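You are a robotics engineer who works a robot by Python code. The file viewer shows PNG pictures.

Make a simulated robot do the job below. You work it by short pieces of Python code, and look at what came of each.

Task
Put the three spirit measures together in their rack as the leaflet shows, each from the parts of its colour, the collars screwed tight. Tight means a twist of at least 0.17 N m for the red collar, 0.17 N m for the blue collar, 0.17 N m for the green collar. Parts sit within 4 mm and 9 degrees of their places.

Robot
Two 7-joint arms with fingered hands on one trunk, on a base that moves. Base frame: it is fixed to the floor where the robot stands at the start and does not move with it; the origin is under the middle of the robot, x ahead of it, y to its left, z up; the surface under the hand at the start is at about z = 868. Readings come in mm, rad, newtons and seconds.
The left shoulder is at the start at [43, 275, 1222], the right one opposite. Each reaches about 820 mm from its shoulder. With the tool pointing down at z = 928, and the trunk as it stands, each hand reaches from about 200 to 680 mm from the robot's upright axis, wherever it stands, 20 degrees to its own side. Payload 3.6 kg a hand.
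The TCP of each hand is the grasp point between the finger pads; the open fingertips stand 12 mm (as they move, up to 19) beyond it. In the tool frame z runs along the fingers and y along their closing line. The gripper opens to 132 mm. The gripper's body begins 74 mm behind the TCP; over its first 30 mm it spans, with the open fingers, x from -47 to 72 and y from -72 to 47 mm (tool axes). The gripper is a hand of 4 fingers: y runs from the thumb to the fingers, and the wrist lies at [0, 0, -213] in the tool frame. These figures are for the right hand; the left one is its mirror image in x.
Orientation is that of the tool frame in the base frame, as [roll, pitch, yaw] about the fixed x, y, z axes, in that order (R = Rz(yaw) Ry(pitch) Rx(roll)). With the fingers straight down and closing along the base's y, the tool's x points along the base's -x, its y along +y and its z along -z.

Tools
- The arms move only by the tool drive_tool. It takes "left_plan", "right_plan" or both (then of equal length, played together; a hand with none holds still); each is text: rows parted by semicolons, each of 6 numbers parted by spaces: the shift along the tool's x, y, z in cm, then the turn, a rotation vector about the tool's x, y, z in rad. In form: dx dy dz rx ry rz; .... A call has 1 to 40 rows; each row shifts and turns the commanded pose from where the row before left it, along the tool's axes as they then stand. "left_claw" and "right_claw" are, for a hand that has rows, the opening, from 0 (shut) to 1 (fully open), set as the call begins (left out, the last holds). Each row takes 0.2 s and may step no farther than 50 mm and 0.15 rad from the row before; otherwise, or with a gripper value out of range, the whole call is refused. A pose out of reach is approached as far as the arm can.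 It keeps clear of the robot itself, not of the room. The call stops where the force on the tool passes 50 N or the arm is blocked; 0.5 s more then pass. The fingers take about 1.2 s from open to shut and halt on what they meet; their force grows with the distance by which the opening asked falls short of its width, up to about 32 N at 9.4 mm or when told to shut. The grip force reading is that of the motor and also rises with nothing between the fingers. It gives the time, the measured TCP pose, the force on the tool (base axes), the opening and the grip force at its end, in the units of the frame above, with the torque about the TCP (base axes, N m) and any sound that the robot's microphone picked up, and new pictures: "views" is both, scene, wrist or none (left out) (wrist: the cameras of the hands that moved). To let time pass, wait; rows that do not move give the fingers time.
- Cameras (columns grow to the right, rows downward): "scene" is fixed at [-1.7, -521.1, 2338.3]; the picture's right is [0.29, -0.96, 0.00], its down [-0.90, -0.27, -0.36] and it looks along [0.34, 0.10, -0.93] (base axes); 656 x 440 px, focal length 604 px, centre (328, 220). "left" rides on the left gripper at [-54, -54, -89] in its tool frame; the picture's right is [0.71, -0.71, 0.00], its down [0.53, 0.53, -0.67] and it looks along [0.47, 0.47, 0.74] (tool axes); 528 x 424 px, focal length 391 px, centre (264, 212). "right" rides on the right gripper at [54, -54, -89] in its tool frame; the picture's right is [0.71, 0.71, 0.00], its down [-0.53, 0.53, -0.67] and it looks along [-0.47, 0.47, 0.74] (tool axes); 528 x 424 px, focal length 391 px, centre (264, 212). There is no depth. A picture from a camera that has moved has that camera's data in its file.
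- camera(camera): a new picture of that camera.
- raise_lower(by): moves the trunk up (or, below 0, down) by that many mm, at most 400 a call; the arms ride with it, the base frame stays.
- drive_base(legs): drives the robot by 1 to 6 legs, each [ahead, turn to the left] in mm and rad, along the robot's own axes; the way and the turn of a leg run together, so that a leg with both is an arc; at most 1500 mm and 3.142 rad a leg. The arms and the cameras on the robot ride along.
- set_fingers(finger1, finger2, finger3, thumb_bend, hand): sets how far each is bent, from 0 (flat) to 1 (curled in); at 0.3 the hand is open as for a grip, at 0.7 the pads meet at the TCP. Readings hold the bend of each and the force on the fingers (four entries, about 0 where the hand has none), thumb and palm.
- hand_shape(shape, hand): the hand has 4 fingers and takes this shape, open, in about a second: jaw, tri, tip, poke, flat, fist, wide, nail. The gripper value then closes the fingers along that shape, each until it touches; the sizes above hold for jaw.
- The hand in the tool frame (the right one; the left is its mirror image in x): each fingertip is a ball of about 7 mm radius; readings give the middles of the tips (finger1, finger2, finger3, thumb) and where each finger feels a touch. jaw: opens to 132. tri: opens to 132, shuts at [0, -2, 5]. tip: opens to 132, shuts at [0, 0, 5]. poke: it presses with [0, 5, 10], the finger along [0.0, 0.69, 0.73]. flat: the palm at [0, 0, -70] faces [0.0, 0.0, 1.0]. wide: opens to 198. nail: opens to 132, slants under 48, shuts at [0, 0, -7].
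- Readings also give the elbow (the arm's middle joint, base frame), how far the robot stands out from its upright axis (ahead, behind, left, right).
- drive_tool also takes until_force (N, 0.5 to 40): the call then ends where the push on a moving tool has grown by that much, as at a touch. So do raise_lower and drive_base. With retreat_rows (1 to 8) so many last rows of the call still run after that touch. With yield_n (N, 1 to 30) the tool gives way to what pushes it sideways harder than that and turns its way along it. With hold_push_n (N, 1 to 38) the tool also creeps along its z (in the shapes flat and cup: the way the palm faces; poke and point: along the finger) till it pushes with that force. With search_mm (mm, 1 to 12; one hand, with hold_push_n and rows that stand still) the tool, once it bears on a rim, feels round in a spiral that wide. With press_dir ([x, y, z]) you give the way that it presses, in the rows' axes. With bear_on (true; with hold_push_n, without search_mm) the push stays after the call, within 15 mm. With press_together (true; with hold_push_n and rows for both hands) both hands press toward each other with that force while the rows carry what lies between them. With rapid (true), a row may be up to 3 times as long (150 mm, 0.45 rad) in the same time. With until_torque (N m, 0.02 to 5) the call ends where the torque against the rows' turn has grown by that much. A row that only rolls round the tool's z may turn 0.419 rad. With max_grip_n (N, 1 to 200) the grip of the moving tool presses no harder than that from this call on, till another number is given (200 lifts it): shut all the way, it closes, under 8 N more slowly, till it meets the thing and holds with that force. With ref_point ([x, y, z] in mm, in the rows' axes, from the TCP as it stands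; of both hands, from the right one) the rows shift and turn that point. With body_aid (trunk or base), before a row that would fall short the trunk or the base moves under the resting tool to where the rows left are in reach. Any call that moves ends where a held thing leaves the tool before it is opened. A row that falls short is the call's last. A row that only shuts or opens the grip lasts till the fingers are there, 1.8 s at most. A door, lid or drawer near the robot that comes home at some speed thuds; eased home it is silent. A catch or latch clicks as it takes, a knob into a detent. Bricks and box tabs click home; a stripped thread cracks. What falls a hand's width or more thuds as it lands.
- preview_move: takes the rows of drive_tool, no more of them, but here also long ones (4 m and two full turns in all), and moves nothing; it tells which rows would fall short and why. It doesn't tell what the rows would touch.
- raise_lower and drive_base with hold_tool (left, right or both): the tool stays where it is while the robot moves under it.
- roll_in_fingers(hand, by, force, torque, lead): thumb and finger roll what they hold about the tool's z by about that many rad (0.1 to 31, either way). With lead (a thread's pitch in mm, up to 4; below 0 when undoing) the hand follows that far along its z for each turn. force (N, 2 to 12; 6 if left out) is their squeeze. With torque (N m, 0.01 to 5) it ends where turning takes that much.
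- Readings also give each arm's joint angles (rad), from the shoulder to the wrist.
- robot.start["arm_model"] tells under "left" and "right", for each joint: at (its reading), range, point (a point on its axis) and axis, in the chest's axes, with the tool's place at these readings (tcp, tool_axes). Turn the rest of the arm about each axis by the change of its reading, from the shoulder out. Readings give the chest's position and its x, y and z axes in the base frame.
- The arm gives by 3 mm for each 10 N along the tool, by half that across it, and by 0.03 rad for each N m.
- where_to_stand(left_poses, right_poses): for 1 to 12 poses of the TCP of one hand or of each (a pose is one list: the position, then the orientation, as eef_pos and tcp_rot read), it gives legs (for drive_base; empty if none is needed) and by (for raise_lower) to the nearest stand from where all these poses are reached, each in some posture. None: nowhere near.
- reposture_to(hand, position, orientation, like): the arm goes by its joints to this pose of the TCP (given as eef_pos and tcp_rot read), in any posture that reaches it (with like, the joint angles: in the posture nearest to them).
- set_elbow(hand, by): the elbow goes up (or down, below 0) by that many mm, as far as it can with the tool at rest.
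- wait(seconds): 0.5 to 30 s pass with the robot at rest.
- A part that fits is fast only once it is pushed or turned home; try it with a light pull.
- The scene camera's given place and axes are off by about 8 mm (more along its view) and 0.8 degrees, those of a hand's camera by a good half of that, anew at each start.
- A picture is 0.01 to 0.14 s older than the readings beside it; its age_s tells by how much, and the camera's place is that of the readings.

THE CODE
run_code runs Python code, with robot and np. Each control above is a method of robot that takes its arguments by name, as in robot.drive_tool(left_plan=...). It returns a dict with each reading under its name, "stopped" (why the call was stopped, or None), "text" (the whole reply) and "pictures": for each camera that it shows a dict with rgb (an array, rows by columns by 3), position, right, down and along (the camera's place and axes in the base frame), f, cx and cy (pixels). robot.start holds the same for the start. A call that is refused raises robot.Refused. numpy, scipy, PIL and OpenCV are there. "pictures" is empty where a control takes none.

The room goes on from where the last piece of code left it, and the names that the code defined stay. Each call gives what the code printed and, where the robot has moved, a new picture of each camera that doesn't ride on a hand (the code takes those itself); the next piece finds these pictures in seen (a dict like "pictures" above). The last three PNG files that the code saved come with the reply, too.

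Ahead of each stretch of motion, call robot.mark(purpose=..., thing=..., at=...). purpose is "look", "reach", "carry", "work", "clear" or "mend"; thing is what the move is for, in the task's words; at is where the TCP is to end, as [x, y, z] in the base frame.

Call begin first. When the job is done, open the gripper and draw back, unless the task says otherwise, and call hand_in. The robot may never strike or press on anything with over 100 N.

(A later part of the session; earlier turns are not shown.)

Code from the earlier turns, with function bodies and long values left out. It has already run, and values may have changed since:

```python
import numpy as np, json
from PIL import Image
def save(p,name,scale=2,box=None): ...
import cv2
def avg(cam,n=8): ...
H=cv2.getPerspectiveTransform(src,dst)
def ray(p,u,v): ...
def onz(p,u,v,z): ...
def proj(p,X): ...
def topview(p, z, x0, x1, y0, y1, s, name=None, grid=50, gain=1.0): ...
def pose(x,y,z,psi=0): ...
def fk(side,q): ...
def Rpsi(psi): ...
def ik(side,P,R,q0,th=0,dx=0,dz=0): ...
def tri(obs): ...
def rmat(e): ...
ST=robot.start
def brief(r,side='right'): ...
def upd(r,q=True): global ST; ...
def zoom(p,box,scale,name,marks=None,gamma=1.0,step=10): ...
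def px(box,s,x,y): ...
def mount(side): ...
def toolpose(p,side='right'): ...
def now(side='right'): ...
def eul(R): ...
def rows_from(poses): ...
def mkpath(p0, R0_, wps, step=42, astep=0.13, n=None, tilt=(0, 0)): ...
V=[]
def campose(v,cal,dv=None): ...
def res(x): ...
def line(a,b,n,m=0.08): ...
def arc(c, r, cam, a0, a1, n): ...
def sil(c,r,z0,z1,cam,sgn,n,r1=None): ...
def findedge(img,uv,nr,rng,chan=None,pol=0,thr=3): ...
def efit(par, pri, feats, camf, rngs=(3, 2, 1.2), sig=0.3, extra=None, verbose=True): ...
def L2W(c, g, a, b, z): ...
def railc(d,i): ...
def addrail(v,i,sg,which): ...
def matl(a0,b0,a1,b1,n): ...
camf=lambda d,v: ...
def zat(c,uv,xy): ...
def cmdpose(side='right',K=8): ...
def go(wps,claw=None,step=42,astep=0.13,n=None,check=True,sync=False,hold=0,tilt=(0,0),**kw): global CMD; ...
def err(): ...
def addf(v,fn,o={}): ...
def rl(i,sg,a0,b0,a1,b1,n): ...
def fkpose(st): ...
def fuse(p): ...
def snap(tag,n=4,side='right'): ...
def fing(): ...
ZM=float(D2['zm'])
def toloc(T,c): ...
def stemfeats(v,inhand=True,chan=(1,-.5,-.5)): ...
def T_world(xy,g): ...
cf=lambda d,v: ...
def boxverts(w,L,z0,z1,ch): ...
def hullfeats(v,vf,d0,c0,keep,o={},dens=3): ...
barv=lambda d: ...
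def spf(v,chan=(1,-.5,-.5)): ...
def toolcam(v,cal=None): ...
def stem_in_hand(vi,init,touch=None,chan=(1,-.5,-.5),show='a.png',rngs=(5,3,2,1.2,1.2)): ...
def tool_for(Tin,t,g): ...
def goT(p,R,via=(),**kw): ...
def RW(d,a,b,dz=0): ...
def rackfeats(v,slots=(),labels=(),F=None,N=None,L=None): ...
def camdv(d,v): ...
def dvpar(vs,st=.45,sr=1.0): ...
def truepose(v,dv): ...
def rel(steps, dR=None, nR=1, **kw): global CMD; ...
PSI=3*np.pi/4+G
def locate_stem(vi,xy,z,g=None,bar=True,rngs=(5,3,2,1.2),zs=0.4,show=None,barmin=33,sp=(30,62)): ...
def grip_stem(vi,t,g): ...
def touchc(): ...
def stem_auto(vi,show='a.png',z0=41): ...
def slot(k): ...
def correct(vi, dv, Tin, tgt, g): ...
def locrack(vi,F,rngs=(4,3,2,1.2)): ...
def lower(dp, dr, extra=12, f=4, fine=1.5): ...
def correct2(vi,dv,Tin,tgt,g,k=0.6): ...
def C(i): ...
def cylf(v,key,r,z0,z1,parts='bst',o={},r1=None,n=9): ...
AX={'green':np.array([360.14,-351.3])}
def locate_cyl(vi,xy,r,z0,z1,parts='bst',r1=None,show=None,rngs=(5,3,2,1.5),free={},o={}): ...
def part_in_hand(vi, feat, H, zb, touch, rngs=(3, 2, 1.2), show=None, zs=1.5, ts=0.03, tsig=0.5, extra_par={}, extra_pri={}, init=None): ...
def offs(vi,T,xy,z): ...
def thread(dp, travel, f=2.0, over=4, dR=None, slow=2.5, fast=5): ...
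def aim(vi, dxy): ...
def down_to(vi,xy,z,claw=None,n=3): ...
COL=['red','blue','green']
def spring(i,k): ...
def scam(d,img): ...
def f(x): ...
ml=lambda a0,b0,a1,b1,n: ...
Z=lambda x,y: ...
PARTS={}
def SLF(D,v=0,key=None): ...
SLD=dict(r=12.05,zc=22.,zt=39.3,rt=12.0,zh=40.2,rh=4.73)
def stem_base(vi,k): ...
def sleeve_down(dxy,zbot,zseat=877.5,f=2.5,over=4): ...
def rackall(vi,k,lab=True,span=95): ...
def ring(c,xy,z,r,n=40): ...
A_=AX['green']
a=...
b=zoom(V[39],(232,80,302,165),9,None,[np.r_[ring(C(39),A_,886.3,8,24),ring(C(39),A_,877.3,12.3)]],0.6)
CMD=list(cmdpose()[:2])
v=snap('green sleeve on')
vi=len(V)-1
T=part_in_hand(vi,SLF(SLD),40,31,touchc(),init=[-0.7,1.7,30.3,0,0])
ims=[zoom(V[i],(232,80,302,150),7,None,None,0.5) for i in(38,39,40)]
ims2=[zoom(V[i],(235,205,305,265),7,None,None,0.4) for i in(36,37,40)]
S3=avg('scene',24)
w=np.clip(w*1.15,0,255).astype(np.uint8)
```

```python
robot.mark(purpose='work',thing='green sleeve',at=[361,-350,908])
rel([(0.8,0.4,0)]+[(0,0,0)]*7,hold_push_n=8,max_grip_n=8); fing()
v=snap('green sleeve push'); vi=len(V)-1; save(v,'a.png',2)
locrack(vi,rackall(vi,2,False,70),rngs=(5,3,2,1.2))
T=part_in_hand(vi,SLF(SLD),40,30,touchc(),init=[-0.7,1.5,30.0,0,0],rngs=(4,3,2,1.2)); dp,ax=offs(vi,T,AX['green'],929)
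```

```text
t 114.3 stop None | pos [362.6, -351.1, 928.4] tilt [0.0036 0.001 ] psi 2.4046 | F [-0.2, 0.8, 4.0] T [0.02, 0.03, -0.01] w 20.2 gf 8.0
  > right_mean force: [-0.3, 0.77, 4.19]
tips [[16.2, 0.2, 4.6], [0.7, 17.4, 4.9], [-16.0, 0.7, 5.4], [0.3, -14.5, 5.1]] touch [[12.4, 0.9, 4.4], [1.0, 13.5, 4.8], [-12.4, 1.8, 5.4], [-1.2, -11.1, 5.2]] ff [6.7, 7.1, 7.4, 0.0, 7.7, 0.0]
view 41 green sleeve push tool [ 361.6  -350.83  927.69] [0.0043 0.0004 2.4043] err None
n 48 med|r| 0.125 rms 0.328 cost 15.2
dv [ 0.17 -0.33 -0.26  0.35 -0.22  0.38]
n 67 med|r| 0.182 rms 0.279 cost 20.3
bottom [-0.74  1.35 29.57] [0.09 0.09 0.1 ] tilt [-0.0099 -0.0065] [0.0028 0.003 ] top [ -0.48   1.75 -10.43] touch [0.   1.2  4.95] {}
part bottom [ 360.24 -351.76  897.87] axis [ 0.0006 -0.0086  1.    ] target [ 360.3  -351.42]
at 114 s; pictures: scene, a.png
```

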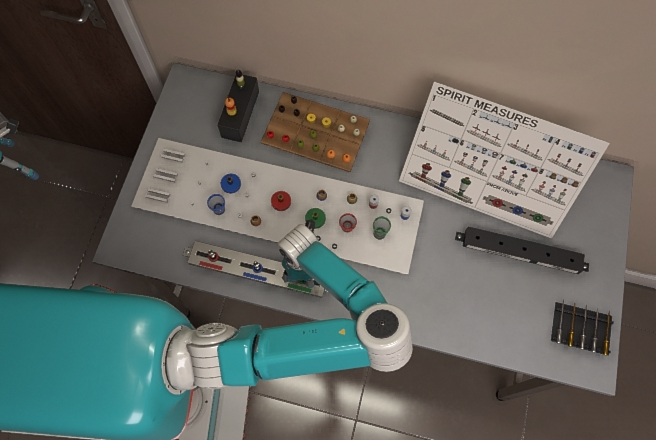

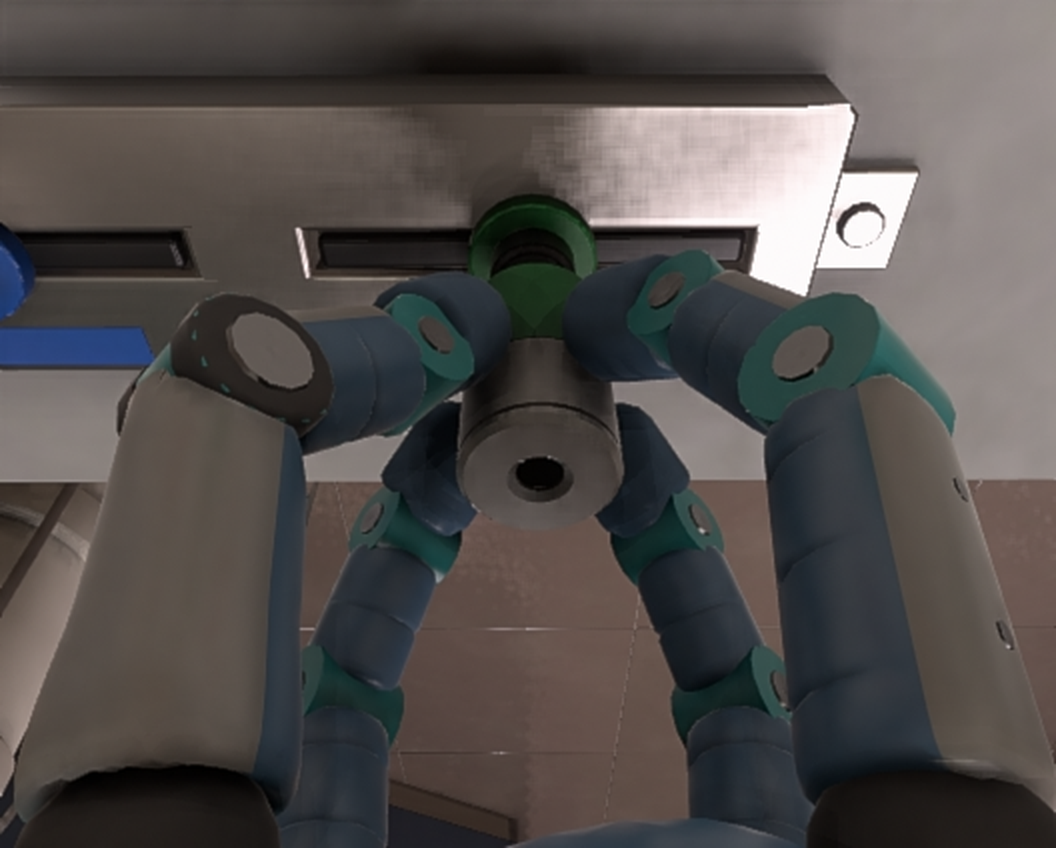

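```python
rel([(0,0,-3)]*6+[(0,0,-1.5)]*8,until_force=10,max_grip_n=12); fing()
v=snap('green sleeve home'); vi=len(V)-1; save(v,'a.png',2)
locrack(vi,rackall(vi,2,False,60),rngs=(5,3,2,1.2))
T=part_in_hand(vi,SLF(SLD),40,29,touchc(),init=[-0.7,1.5,29.0,0,0],rngs=(4,3,2,1.2)); dp,ax=offs(vi,T,AX['green'],929)
```

```text
t 117.3 stop stopped in row 13 (right hand): the force on the tool changed by as much as was asked; the commanded pose now lies on the row's line, as far along as the tool got | pos [361.4, -351.1, 906.7] tilt [0.0036 0.001 ] psi 2.4046 | F [-2.0, 1.1, 5.4] T [-0.01, 0.01, 0.01] w 20.9 gf 12.2
  > heard: snap
  > stopped in row 13 (right hand): the force on the tool changed by as much as was asked; the commanded pose now lies on the row's line, as far along as the tool got
tips [[15.1, 0.4, 3.7], [0.7, 15.6, 3.9], [-16.1, -0.5, 3.7], [0.0, -15.2, 3.8]] touch [[12.2, -0.4, 3.6], [0.7, 11.6, 3.4], [-12.0, 2.0, 4.0], [-0.4, -10.7, 4.0]] ff [10.6, 10.7, 11.8, 0.0, 10.7, 0.0]
view 42 green sleeve home tool [ 361.09 -350.18  906.81] [0.0037 0.0003 2.4042] err None
n 43 med|r| 0.308 rms 0.485 cost 28.7
dv [ 0.65 -0.73  0.11  0.15 -0.03  1.03]
n 62 med|r| 0.199 rms 0.301 cost 23.0
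bottom [-0.2   0.72 28.75] [0.08 0.09 0.11] tilt [-0.0178  0.0083] [0.0031 0.0029] top [ -0.54   1.43 -11.24] touch [0.1  0.45 3.75] {}
part bottom [ 361.04 -351.4   878.17] axis [-0.0159 -0.0047  0.9999] target [ 360.3  -351.42]
at 117 s; pictures: scene, a.png
```

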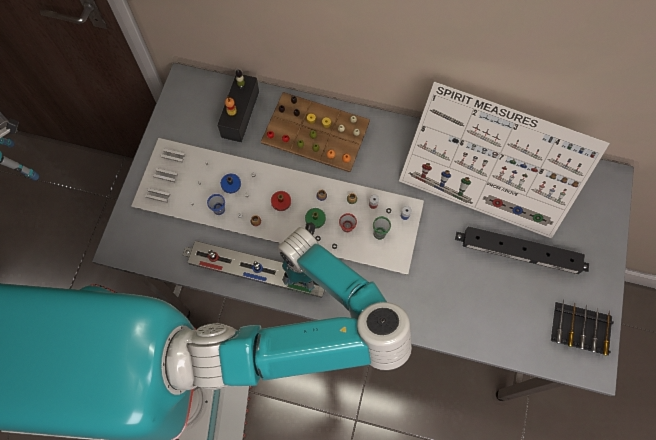

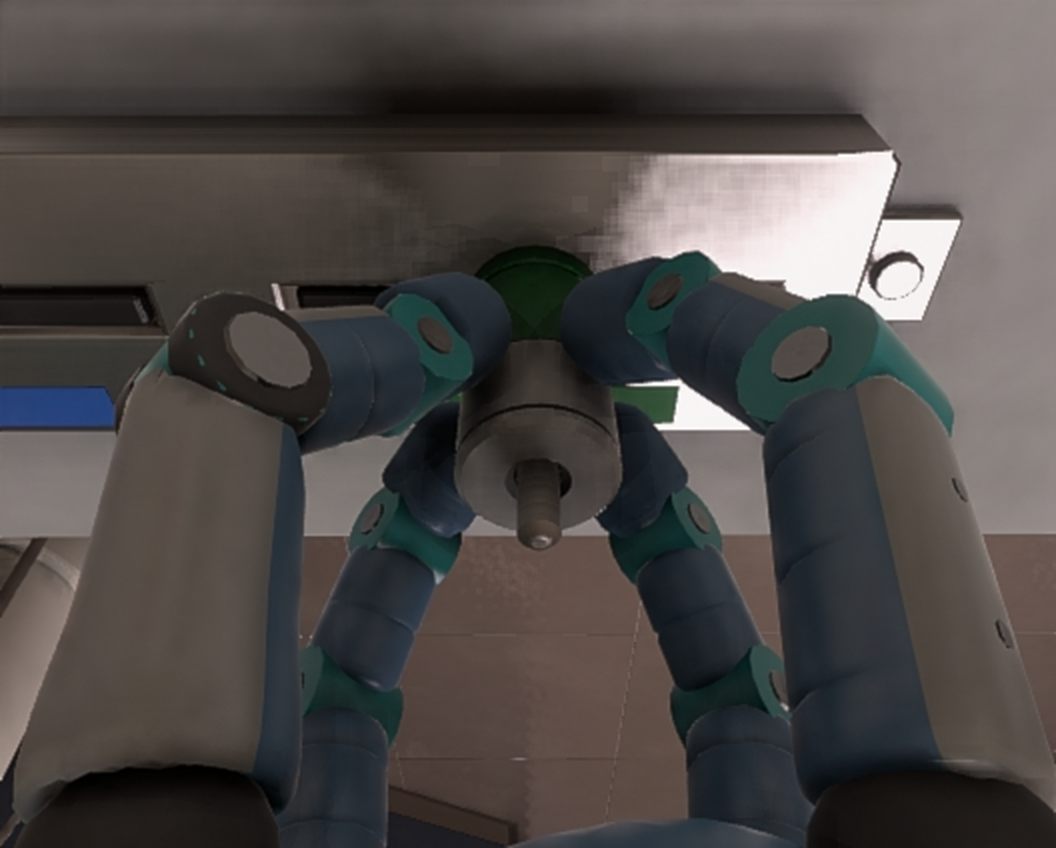

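```python
def onplane(c,u,v,axis,val):
    d=ray(c,u,v); o=c['position']; return o+d*(val-o[axis])/d[axis]
tc=toolcam(V[35])
for nm,uv in [('f1 distal',(738/2,236/2)),('f1 middle',(884/2,317/2)),('f1 mid outer',(958/2,268/2))]: print('open42',nm,onplane(tc,*uv,1,-9).round(1))
for nm,uv in [('f3 distal',(332/2,550/2))]: print('open42',nm,onplane(tc,*uv,1,-9).round(1))
for nm,uv in [('th distal',(364/2,281/2)),('th middle',(183/2,312/2))]: print('open42',nm,onplane(tc,*uv,0,9).round(1))
for nm,uv in [('f1 distal',(667/2,287/2)),('f1 middle',(802/2,350/2))]: print('open20',nm,onplane(tc,*uv,1,-9).round(1))
for nm,uv in [('f1 distal',(1234/2.5,94/2.5)),('f1 middle',(1262/2.5,350/2.5))]: print('open132',nm,onplane(tc,*uv,1,-9).round(1))
```

```text
open42 f1 distal [41.6 -9.  -8.6]
open42 f1 middle [ 50.2  -9.  -34.1]
open42 f1 mid outer [ 56.6  -9.  -34. ]
open42 f3 distal [-36.8  -9.   -8.4]
open42 th distal [  9.  -36.4 -11.9]
open42 th middle [  9.  -50.9 -33.8]
open20 f1 distal [31.5 -9.  -7.9]
open20 f1 middle [ 43.   -9.  -31.7]
open132 f1 distal [ 68.3  -9.  -13.3]
open132 f1 middle [ 58.8  -9.  -38.3]
at 117 s; pictures: none, as the robot has not moved
```

```python
robot.mark(purpose='clear',thing='green sleeve',at=[361,-350,955])
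rel([(0,0,0)]*2,claw=0.3); x,y=CMD[0][:2]; S=PARTS['sleeve red']; ps=2.82
go([(x,y,930,PSI),(x+1,y-1,955,PSI+.02)],step=28)
v=snap('green sleeve placed'); zoom(v,(200,50,330,200),4,'c.png',None,0.7)
robot.mark(purpose='reach',thing='red sleeve',at=[*S,896])
go([(x+60,y-25,985,PSI+.15),(S[0]-35,S[1]+12,980,ps-.03),(S[0]+1,S[1]-.4,940,ps)],step=42)
v=snap('red sleeve above'); vi=len(V)-1; save(v,'b.png',2)
d=locate_cyl(vi,S,12,ZM+.5,904,free=dict(r=.1,z1=.5),show='a.png',rngs=(6,4,2,1.5))
```

```text
t 119.6 stop None | pos [361.9, -350.5, 906.0] tilt [0.0036 0.001 ] psi 2.4046 | F [0.6, 0.2, -0.2] T [0.01, 0.01, -0.03] w 40.7 gf 0.2
  > right_mean force: [-0.59, -0.1, 1.38]
t 120.6 stop None | pos [362.5, -351.0, 956.3] tilt [0.0036 0.004 ] psi 2.4226 | F [-0.1, 0.2, -0.7] T [0.0, 0.0, -0.01] w 41.0 gf 0.0
view 43 green sleeve placed tool [ 361.84 -350.57  956.71] [0.0036 0.0027 2.4229] err [-1.05  1.6   1.71]
t 123.0 stop None | pos [610.0, -469.3, 940.0] tilt [0.0016 0.002 ] psi 2.8166 | F [0.4, -0.9, 0.0] T [0.0, -0.01, 0.02] w 41.0 gf 0.1
view 44 red sleeve above tool [ 610.15 -469.36  939.35] [0.0018 0.0021 2.8163] err [-0.09 -0.33 -0.65]
n 47 med|r| 0.145 rms 0.405 cost 19.6
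{'c': array([ 607.98, -468.32]), 'r': np.float64(11.97), 'z1': np.float64(903.8), 'r1': np.float64(11.92)} [0.08 0.04]
at 123 s; pictures: scene, c.png, b.png, a.png
```

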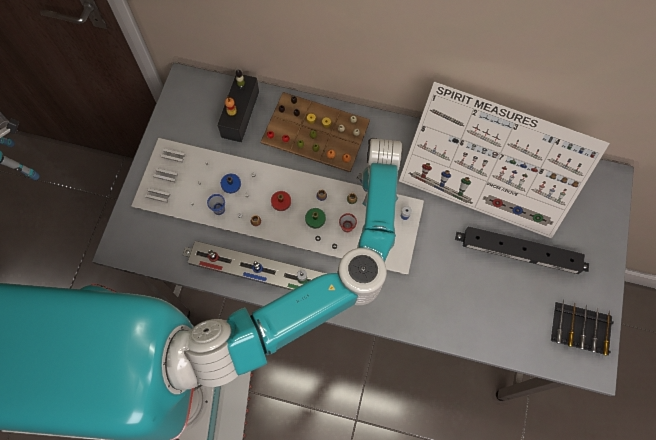

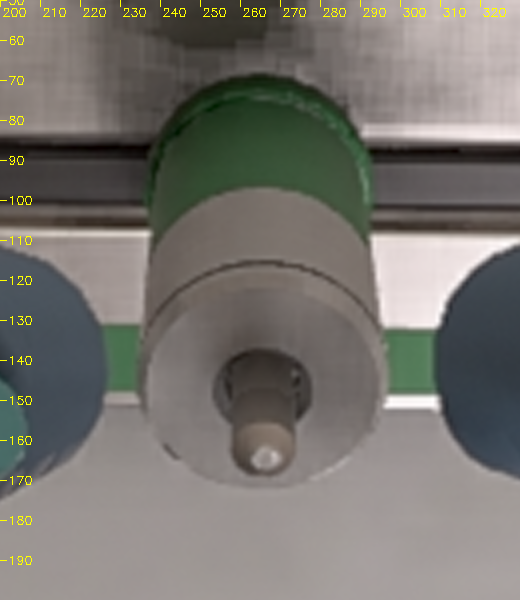

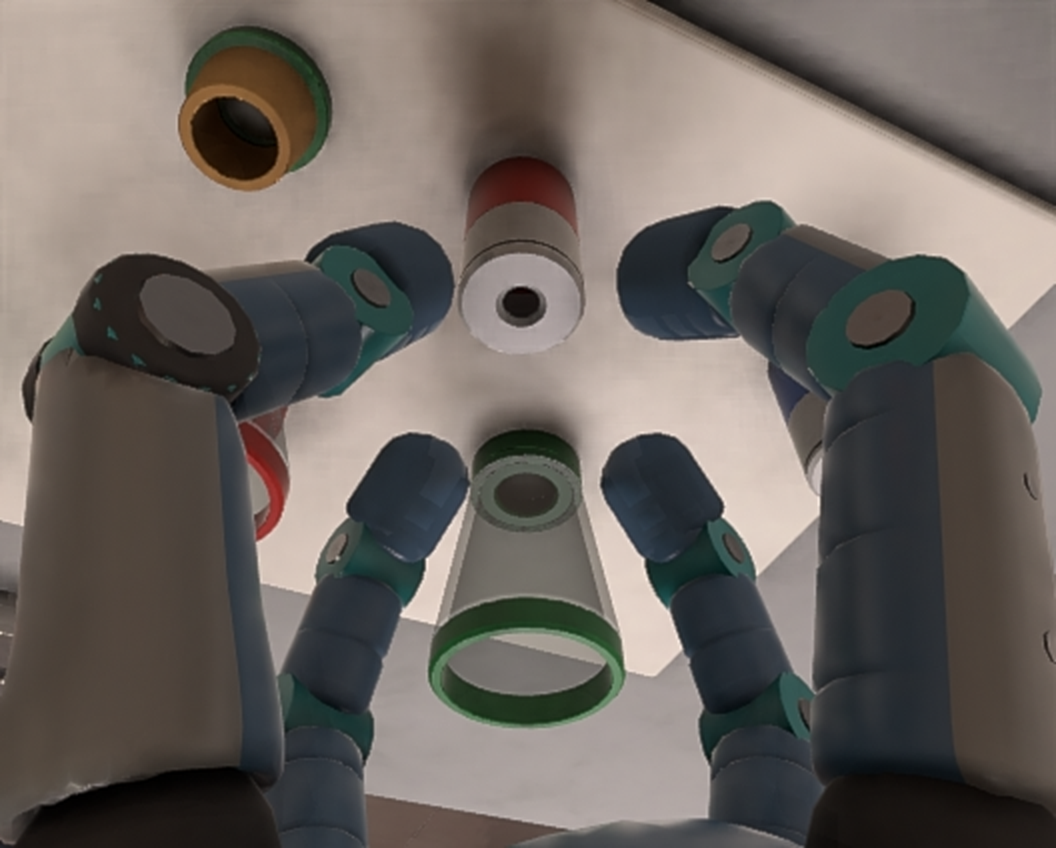

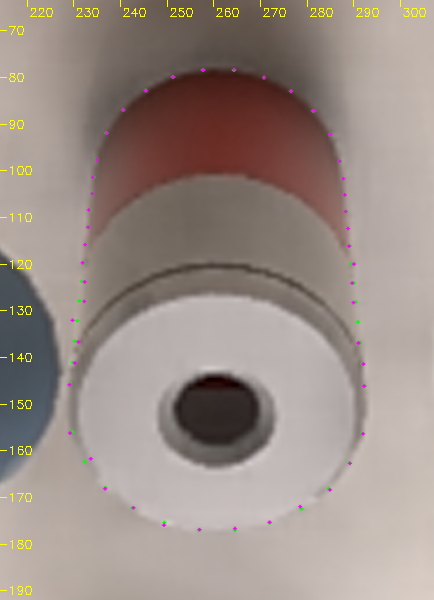

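```python
def sleeve_carry(k,via,ps):
    s1=AX[COL[k]]; robot.mark(purpose='carry',thing=COL[k]+' sleeve',at=[*s1,908]); x,y=CMD[0][:2]
    go([(x,y,925,ps),(x-4,y+2,972,ps)]+via+[(s1[0]+18,s1[1]-12,985,PSI),(s1[0]+1,s1[1],972,PSI)],step=42); fing()
    v=snap('sleeve over'); vi=len(V)-1; save(v,'b.png',1.5)
    T=part_in_hand(vi,SLF(SLD),40,31,touchc(),show='a.png',init=[*touchc()[:2],30.5,0,0],rngs=(5,3,2,1.2))
    locrack(vi,rackall(vi,k),rngs=(5,3,2,1.2)); print('disc',stem_base(vi,k)-s1)
    dp,ax=offs(vi,T,s1,929); print(dp,aim(vi,dp)); return vi,T,dp
down_to(vi,[608.3,-468.3],895,claw=0.25)
rel([(0,0,0)]*5,claw=0.0,max_grip_n=11); fing(); assert 17<ST['right_width']<25
vi,T,dp=sleeve_carry(0,[(540,-380,992,2.7),(430,-220,992,2.48)],ps)
```

```text
t 124.2 stop None | pos [607.6, -467.5, 895.4] tilt [0.0016 0.003 ] psi 2.8226 | F [1.7, -1.0, 0.5] T [-0.03, -0.01, 0.04] w 31.8 gf 0.1
t 126.1 stop None | pos [607.7, -467.2, 895.4] tilt [0.0016 0.001 ] psi 2.8226 | F [0.2, 0.2, 0.2] T [0.0, 0.03, 0.02] w 20.9 gf 10.7
  > right_mean force: [-0.2, 0.15, 0.29]
tips [[16.8, -0.7, 4.9], [0.0, 17.0, 4.1], [-15.0, 0.1, 5.0], [0.2, -15.4, 4.4]] touch [[12.5, 0.3, 4.5], [0.3, 11.4, 3.9], [-10.0, 0.0, 5.0], [-0.1, -12.2, 4.6]] ff [9.7, 9.3, 9.8, 0.1, 9.0, 0.1]
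t 129.3 stop None | pos [351.0, -120.7, 972.6] tilt [ 0.0016 -0.005 ] psi 2.4066 | F [0.6, -0.3, -0.6] T [0.0, 0.01, 0.03] w 20.5 gf 10.5
tips [[16.1, -0.3, 3.8], [0.0, 17.0, 4.1], [-15.0, 0.1, 5.0], [0.3, -14.7, 5.0]] touch [[12.5, 0.3, 5.2], [-0.3, 12.0, 4.9], [-10.8, 0.5, 4.6], [-0.3, -13.0, 5.3]] ff [8.9, 9.1, 9.7, 0.0, 8.9, 0.0]
view 45 sleeve over tool [ 350.   -120.76  972.24] [ 0.0019 -0.0039  2.4066] err [-0.55 -0.19  0.24]
n 66 med|r| 0.205 rms 0.329 cost 27.0
bottom [ 0.15  0.77 29.49] [0.09 0.1  0.1 ] tilt [ 0.0076 -0.0047] [0.0029 0.0029] top [  0.33   0.46 -10.51] touch [ 0.85 -0.5   5.  ] {}
n 90 med|r| 0.168 rms 0.238 cost 19.8
dv [ 0.77  0.18 -0.72 -0.3   0.08 -0.77]
disc [-0.49589037  0.35741626]
part bottom [ 350.24 -121.23  942.03] axis [0.0129 0.0016 0.9999] target [ 349.55 -120.58]
[ -0.68563912   0.65140693 -13.03225391] [-0.220258    0.30608796]
at 129 s; pictures: scene, b.png, a.png
```

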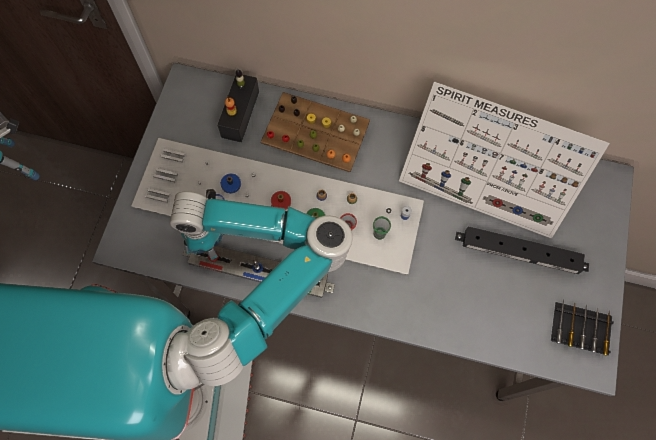

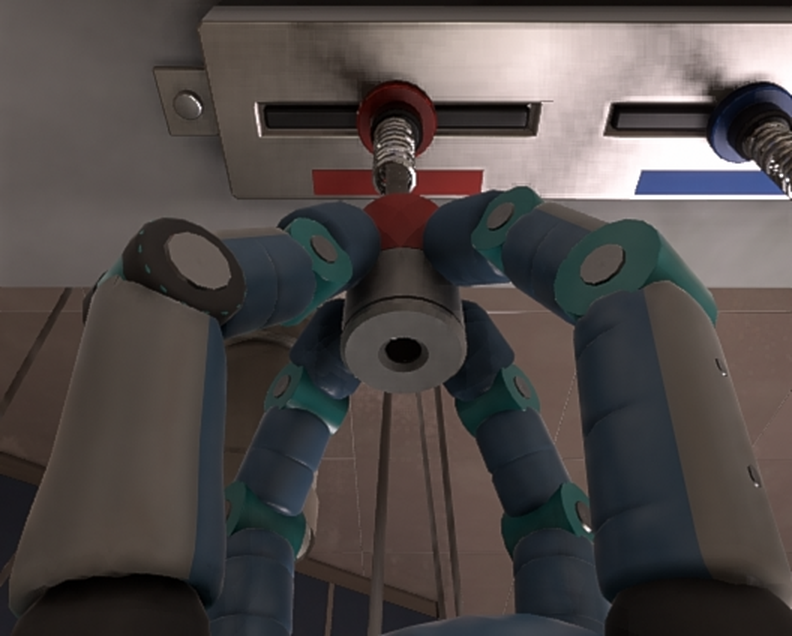

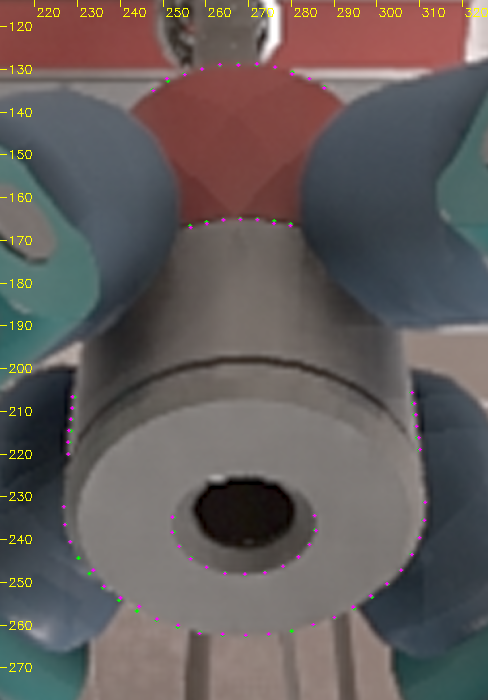

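```python
def sleeve_down(dxy,zbot,f=13):
    h=zbot-932; st=[(dxy[0]*.6,dxy[1]*.6,-h*.5),(dxy[0]*.4,dxy[1]*.4,-h*.5)]+[(0,0,-4.8)]*5+[(0,0,-2.5)]*3+[(0,0,-3.3)]*6+[(0,0,-1.5)]*8
    return rel(st,until_force=f)
def sleeve_check(k,T):
    v=snap('sleeve home'); vi=len(V)-1; save(v,'a.png',1.5)
    locrack(vi,rackall(vi,k,False,60),rngs=(5,3,2,1.2))
    T=part_in_hand(vi,SLF(SLD),40,29,touchc(),init=[*T[0][:2],T[0][2]-1,0,0],rngs=(4,3,2,1.2)); dp,ax=offs(vi,T,AX[COL[k]],878); return dp
robot.mark(purpose='work',thing='red sleeve',at=[*AX['red'],907])
sleeve_down([-0.7,0.4],942); dp=sleeve_check(0,T)
```

```text
t 134.7 stop stopped in row 24 (right hand): the force on the tool changed by as much as was asked; the commanded pose now lies on the row's line, as far along as the tool got | pos [349.4, -119.7, 907.2] tilt [-0.0026  0.001 ] psi 2.4016 | F [0.5, -0.1, 4.9] T [-0.03, 0.0, 0.02] w 20.5 gf 11.3
  > heard: snap
  > stopped in row 24 (right hand): the force on the tool changed by as much as was asked; the commanded pose now lies on the row's line, as far along as the tool got
view 46 sleeve home tool [ 349.19 -119.28  907.16] [-0.0026 -0.0001  2.4005] err None
n 42 med|r| 0.143 rms 0.382 cost 17.0
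dv [ 0.42  0.13 -0.79  1.1   0.07  0.6 ]
n 61 med|r| 0.224 rms 0.311 cost 22.4
bottom [ 1.01  0.33 28.8 ] [0.09 0.1  0.1 ] tilt [-0.0132  0.0235] [0.0032 0.003 ] top [  0.07   0.86 -11.19] touch [0.3  0.8  4.65] {}
part bottom [ 350.18 -119.99  877.57] axis [-0.0279  0.0031  0.9996] target [ 349.55 -120.58]
at 135 s; pictures: scene, a.png
```

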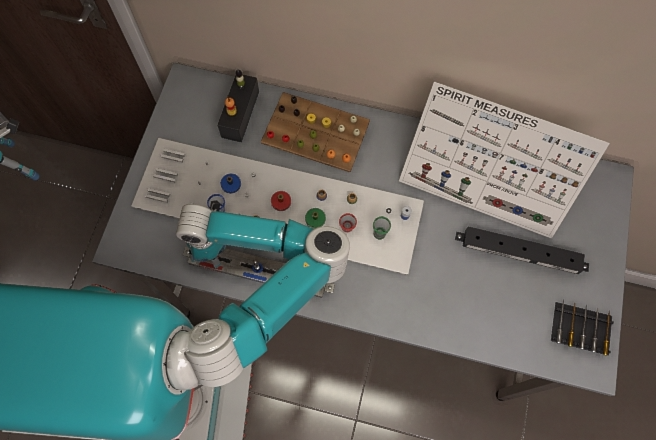

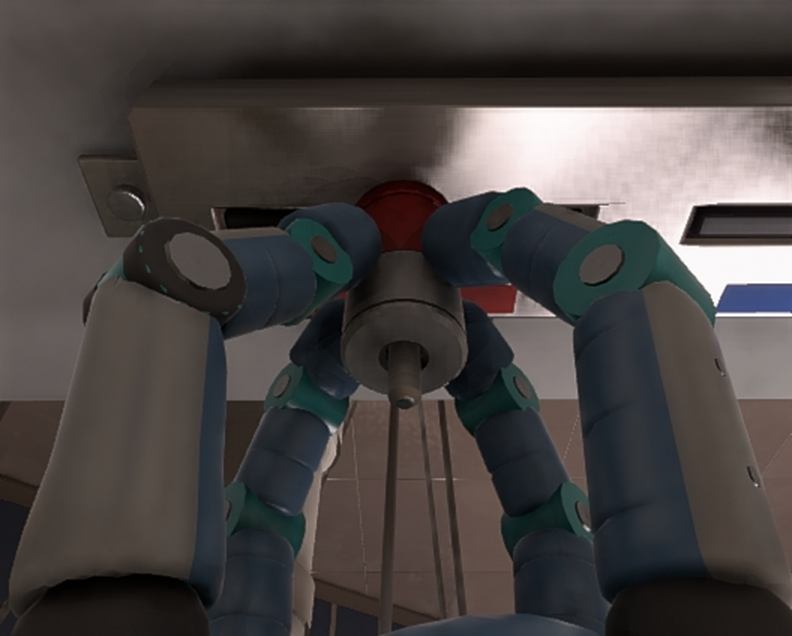

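```python
robot.mark(purpose='clear',thing='red sleeve',at=[349,-120,955])
rel([(0,0,0)]*2,claw=0.3); x,y=CMD[0][:2]; S=PARTS['sleeve blue']+[-0.8,0]; ps=1.72
robot.mark(purpose='reach',thing='blue sleeve',at=[*S,896])
go([(x,y,948,PSI),(x+25,y-30,975,PSI-.05),(500,-400,985,2.0),(S[0]-20,S[1]+22,975,ps+.02),(S[0]+1,S[1]-.4,940,ps)],step=44)
v=snap('blue sleeve above'); vi=len(V)-1; save(v,'b.png',2)
d=locate_cyl(vi,S,12,ZM+.5,904,free=dict(r=.1,z1=.5),show='a.png',rngs=(6,4,2,1.5)); print(ST['right_joint angles'])
```

```text
t 136.9 stop None | pos [349.5, -119.0, 905.7] tilt [-0.0006  0.    ] psi 2.4016 | F [0.1, -0.4, 0.4] T [-0.01, 0.0, 0.04] w 41.0 gf 0.1
  > right_mean force: [0.53, -0.26, 1.28]
t 140.4 stop None | pos [602.7, -555.1, 942.6] tilt [ 0.0036 -0.003 ] psi 1.7206 | F [0.4, 1.0, 0.3] T [0.0, 0.0, 0.0] w 40.8 gf 0.0
view 47 blue sleeve above tool [ 601.94 -554.5   942.01] [ 0.004  -0.004   1.7207] err [-1.4   1.59  2.01]
n 48 med|r| 0.161 rms 0.312 cost 15.0
{'c': array([ 601.83, -553.17]), 'r': np.float64(11.99), 'z1': np.float64(903.69), 'r1': np.float64(11.92)} [0.07 0.06]
[0.948, 1.255, -0.904, 0.75, -1.611, 1.494, -0.264]
at 140 s; pictures: scene, b.png, a.png
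```

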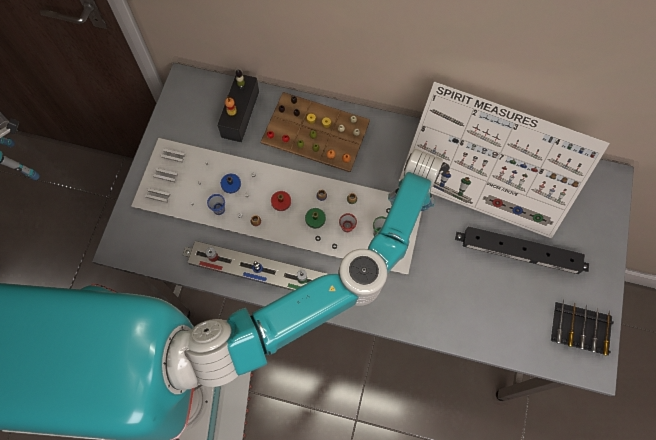

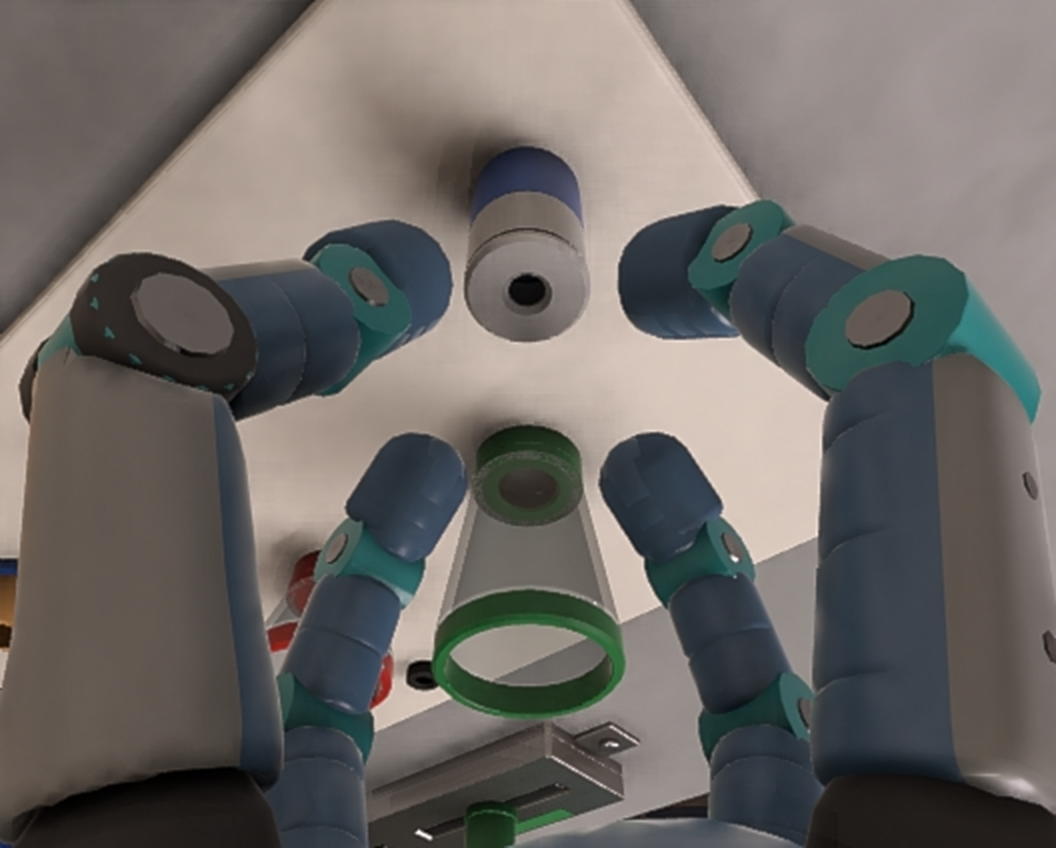

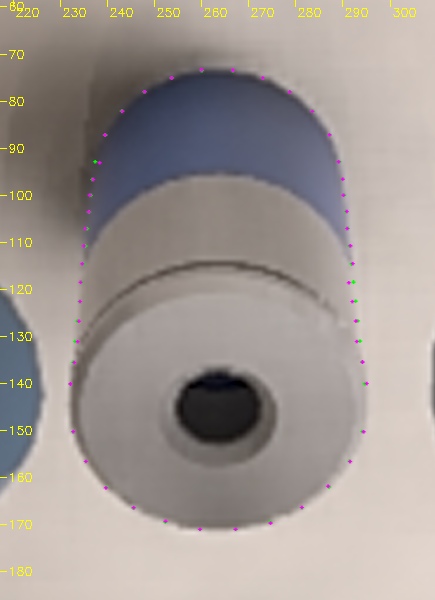

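```python
down_to(vi,[602.0,-553.4],895,claw=0.25)
rel([(0,0,0)]*5,claw=0.0,max_grip_n=11); fing(); assert 17<ST['right_width']<25
vi,T,dp=sleeve_carry(1,[(540,-470,992,1.9),(440,-330,992,2.25)],ps)
```

```text
t 141.5 stop None | pos [603.5, -553.9, 895.8] tilt [ 0.0036 -0.002 ] psi 1.7186 | F [-0.4, 0.4, 0.3] T [-0.01, 0.04, 0.02] w 31.4 gf 0.0
t 143.2 stop None | pos [603.5, -553.9, 896.0] tilt [ 0.0036 -0.002 ] psi 1.7186 | F [-1.0, -0.5, -0.6] T [0.0, 0.0, -0.03] w 20.7 gf 10.9
  > right_mean force: [-0.1, -0.15, 0.09]
tips [[15.3, 0.1, 4.6], [0.1, 15.4, 6.2], [-16.3, -0.2, 5.1], [-0.3, -16.0, 4.2]] touch [[11.1, 0.2, 4.5], [-0.3, 11.5, 4.8], [-11.4, -0.1, 4.3], [-1.1, -11.7, 3.8]] ff [9.9, 9.7, 9.4, 0.0, 9.3, 0.0]
t 146.2 stop None | pos [354.3, -234.2, 973.1] tilt [-0.0036  0.001 ] psi 2.3966 | F [0.2, -0.2, -0.5] T [0.02, -0.01, -0.01] w 20.7 gf 11.2
tips [[15.3, 0.1, 4.6], [0.1, 15.4, 6.2], [-16.3, -0.2, 5.1], [-0.3, -16.0, 4.2]] touch [[11.2, 0.3, 5.6], [0.1, 11.5, 5.7], [-11.2, -0.8, 5.2], [-0.3, -12.1, 4.4]] ff [10.1, 8.8, 9.1, 0.0, 9.3, 0.1]
view 48 sleeve over tool [ 354.18 -234.28  973.12] [-0.0036 -0.0007  2.3969] err [-1.74  1.27  1.12]
n 65 med|r| 0.194 rms 0.467 cost 37.1
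bottom [-0.37 -0.02 30.15] [0.11 0.14 0.11] tilt [-0.0125  0.0071] [0.0043 0.0034] top [-0.66  0.48 -9.85] touch [ 0.   -0.3   5.22] {}
n 100 med|r| 0.174 rms 0.268 cost 33.5
dv [ 1.12 -1.71  0.29 -0.2  -0.42 -1.96]
disc [-1.01947125 -0.20273961]
part bottom [ 355.11 -235.64  943.26] axis [-0.0161 -0.0072  0.9998] target [ 354.92 -235.55]
[ -0.19069652   0.08976172 -14.25909574] [-0.35458182 -0.57752985]
at 146 s; pictures: scene, b.png, a.png
```

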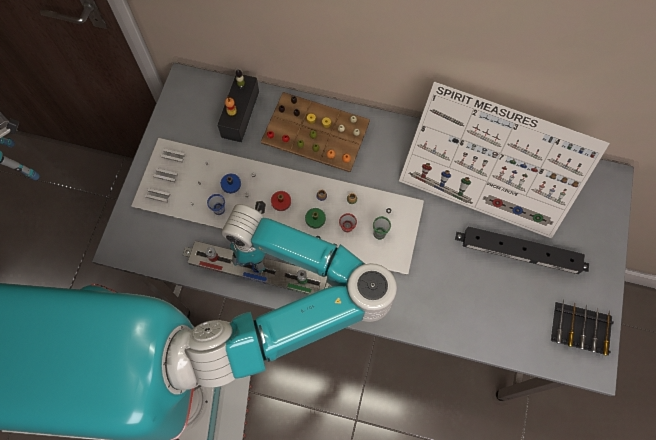

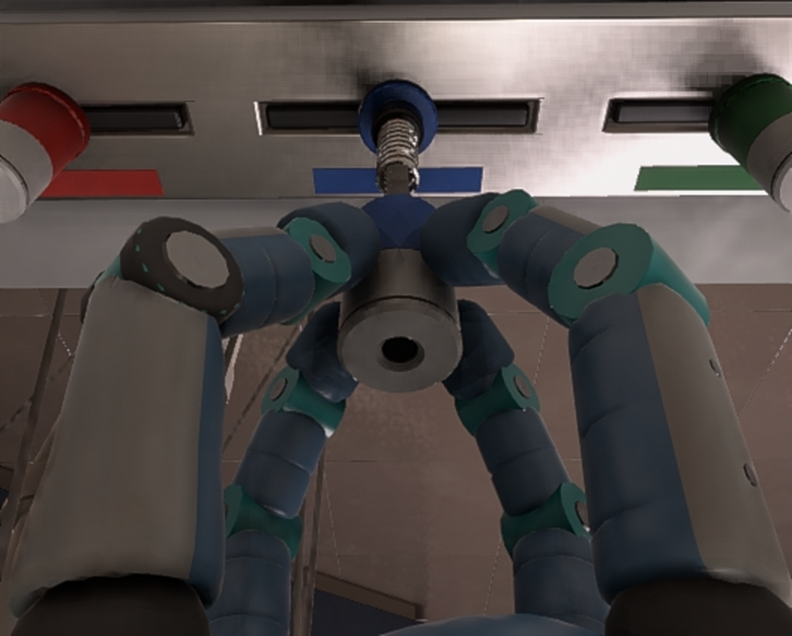

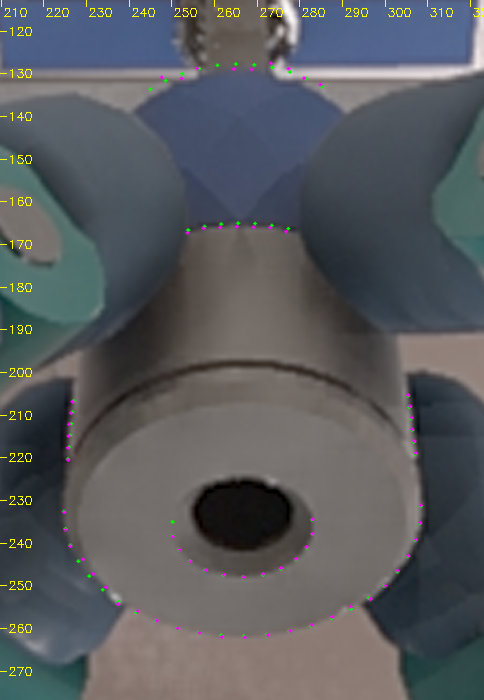

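```python
robot.mark(purpose='work',thing='blue sleeve',at=[*AX['blue'],907])
sleeve_down([0.0,-0.3],943); dp=sleeve_check(1,T)
zoom(V[35],(455,85,515,140),12,'b.png',None,0.5)
```

```text
t 151.5 stop stopped in row 24 (right hand): the force on the tool changed by as much as was asked; the commanded pose now lies on the row's line, as far along as the tool got | pos [355.4, -235.8, 906.3] tilt [-0.0066  0.001 ] psi 2.4006 | F [0.2, 0.4, 5.0] T [0.02, 0.0, -0.01] w 21.0 gf 11.1
  > heard: snap
  > stopped in row 24 (right hand): the force on the tool changed by as much as was asked; the commanded pose now lies on the row's line, as far along as the tool got
view 49 sleeve home tool [ 355.71 -235.62  906.72] [-0.0071  0.0009  2.4   ] err None
n 48 med|r| 0.172 rms 0.433 cost 23.7
dv [-0.11 -0.29 -0.16 -0.65  0.04 -0.7 ]
n 60 med|r| 0.165 rms 0.35 cost 23.9
bottom [-0.48  0.06 29.25] [0.09 0.11 0.11] tilt [-0.0071  0.0042] [0.0034 0.003 ] top [ -0.65   0.34 -10.75] touch [-0.6  -0.6   3.92] {}
part bottom [ 355.36 -235.51  877.31] axis [-0.0133 -0.0065  0.9999] target [ 354.92 -235.55]
at 151 s; pictures: scene, a.png, b.png
```

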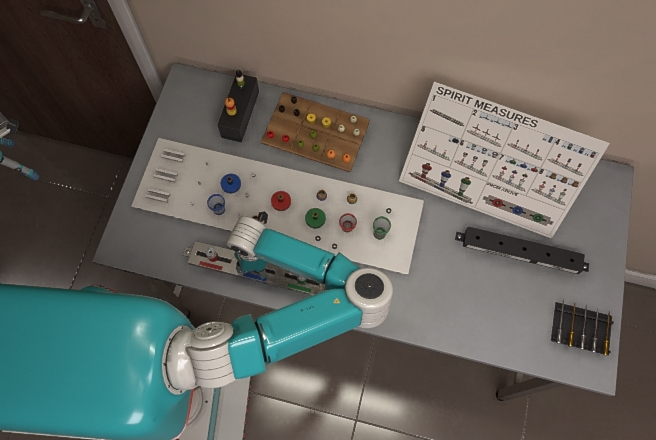

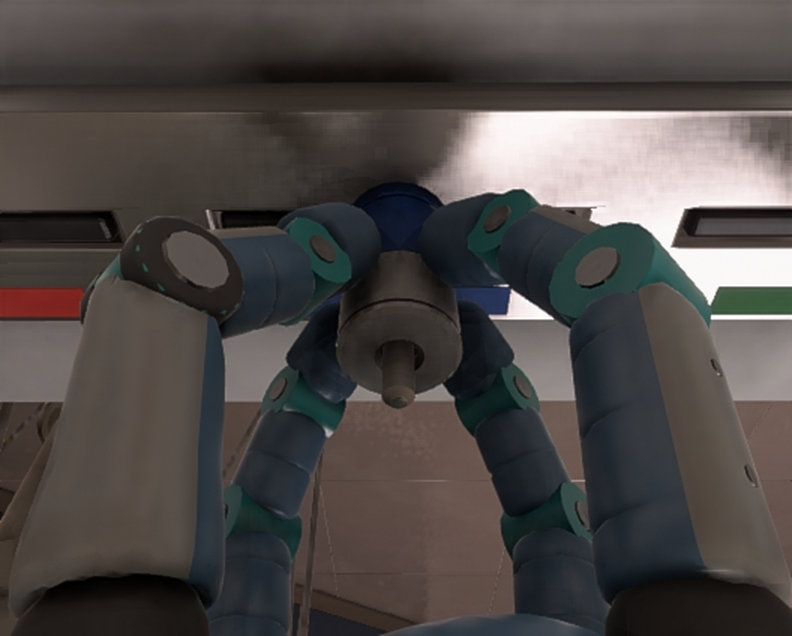

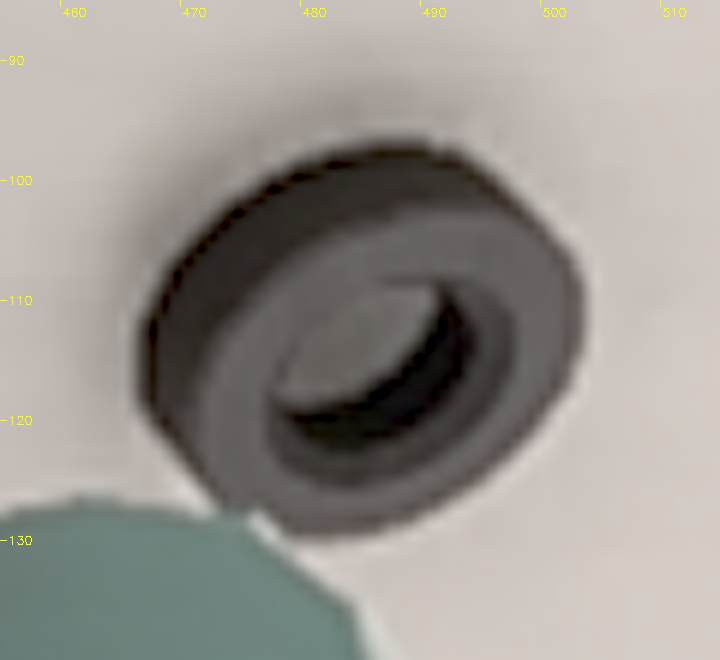

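```python
robot.mark(purpose='clear',thing='blue sleeve',at=[355,-236,955])
rel([(0,0,0)]*2,claw=0.3); x,y=CMD[0][:2]; S=PARTS['ring0']+[-1,0]; ps=2.775
robot.mark(purpose='reach',thing='sealing ring',at=[*S,876])
go([(x,y,945,PSI),(x+25,y-22,962,PSI+.06),(S[0]-16,S[1]+14,950,ps-.03),(S[0]+.4,S[1]-.4,915,ps)],step=40)
v=snap('ring0 above'); vi=len(V)-1; save(v,'b.png',2)
def ringf(v,D,key=None,far=True,near=True):
    g=lambda d,k:(d[k] if (key is not None and k in d) else D[k]); P=(lambda d,z:[0,0,z]) if key is None else (lambda d,z:[*d[key],ZM+z])
    F=[(v,lambda d,c:arc(P(d,g(d,'h')-.3),g(d,'ro'),c,-80,80,15),{})]
    if near: F.append((v,lambda d,c:arc(P(d,0.3),g(d,'ro'),c,100,260,15),{}))
    return F
RGD=dict(h=5.,ro=7.)
par=dict(RGD,c=S.copy())
d,info=efit(par,dict(c=(S,3),h=(5,1.5),ro=(7,1)),ringf(vi,RGD,'c')+ringf(35,RGD,'c'),lambda d,v:C(v),rngs=(6,4,2,1.2)); print(d)
m=info['marks'][vi][0].mean(0); zoom(v,(m[0]-35,m[1]-35,m[0]+35,m[1]+35),9,'a.png',info['marks'][vi],0.5)
```

```text
t 153.7 stop None | pos [355.7, -235.8, 905.9] tilt [-0.0066  0.001 ] psi 2.3986 | F [0.0, 0.1, 0.6] T [-0.01, 0.01, 0.01] w 40.0 gf 0.1
  > right_mean force: [-0.21, -0.31, 1.44]
t 155.5 stop None | pos [477.5, -358.9, 913.2] tilt [-0.0006 -0.007 ] psi 2.7756 | F [-0.6, 0.3, 0.6] T [0.01, 0.02, -0.01] w 40.1 gf 0.1
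view 50 ring0 above tool [ 476.7  -358.76  913.34] [-0.0002 -0.0079  2.7755] err [ 1.   -1.46 -1.66]
n 39 med|r| 0.075 rms 0.291 cost 8.8
{'h': np.float64(5.881929403972693), 'ro': np.float64(6.857139244800569), 'c': array([ 476.14426479, -356.34836758])}
at 156 s; pictures: scene, b.png, a.png
```

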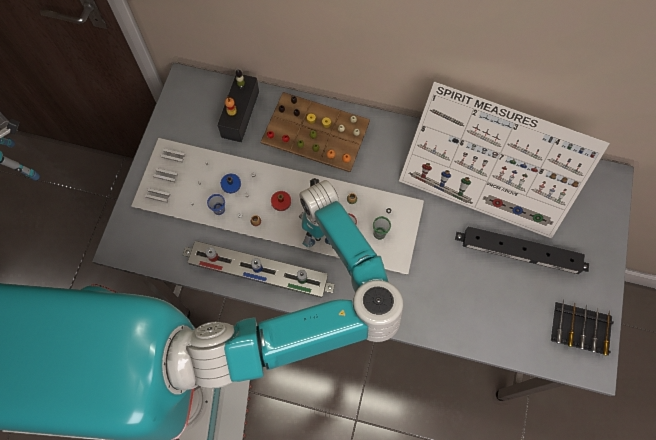

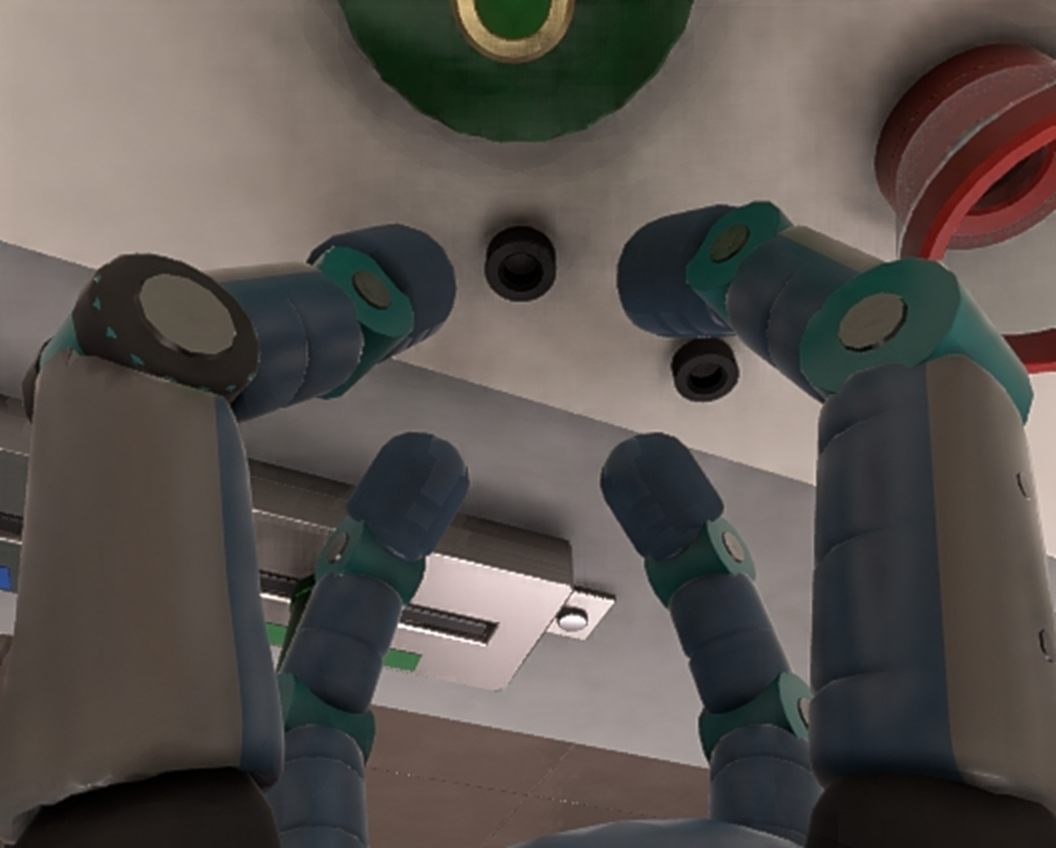

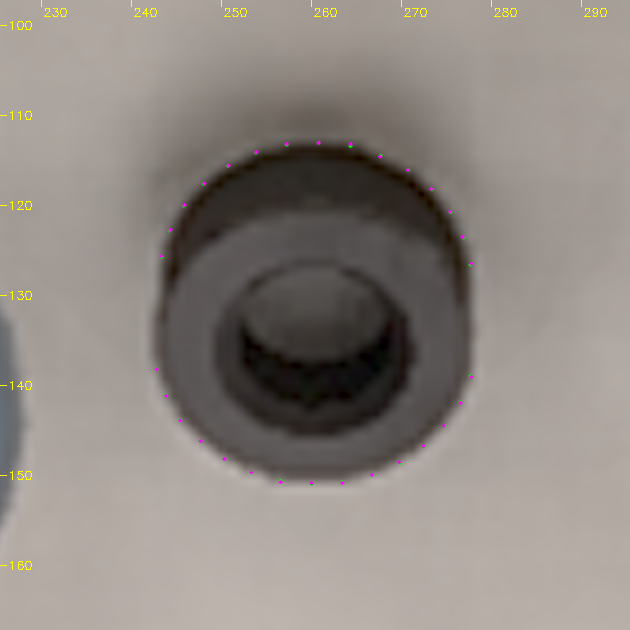

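```python
RGD=dict(h=5.9,ro=6.9); S=d['c'].copy()
down_to(vi,S,885,claw=0.18)
rel([(0,0,-1.2)]*11,until_force=2); fing()
v=snap('ring0 down'); vi=len(V)-1; zoom(v,(190,110,340,260),6,'a.png',None,0.5)
```

```text
t 156.6 stop None | pos [475.4, -357.2, 884.4] tilt [ 0.0006 -0.007 ] psi 2.7756 | F [0.1, -0.4, 0.2] T [-0.04, 0.03, 0.02] w 23.5 gf 0.1
t 158.2 stop stopped in row 6 (right hand): the force on the tool changed by as much as was asked; the commanded pose now lies on the row's line, as far along as the tool got | pos [476.8, -356.2, 880.8] tilt [-0.0006 -0.005 ] psi 2.7736 | F [1.4, -0.5, 2.2] T [0.01, -0.01, 0.0] w 22.7 gf 0.1
  > stopped in row 6 (right hand): the force on the tool changed by as much as was asked; the commanded pose now lies on the row's line, as far along as the tool got
tips [[18.8, 0.6, 5.5], [-0.1, 18.3, 5.0], [-17.9, 0.1, 4.6], [0.5, -17.7, 5.0]] touch [None, [1.4, 17.2, 12.9], None, [2.2, -20.6, 13.4]] ff [0.0, 1.1, 0.0, 0.1, 0.8, 0.1]
view 51 ring0 down tool [ 476.38 -356.11  880.61] [-0.0001 -0.0053  2.7743] err None
at 158 s; pictures: scene, a.png
```

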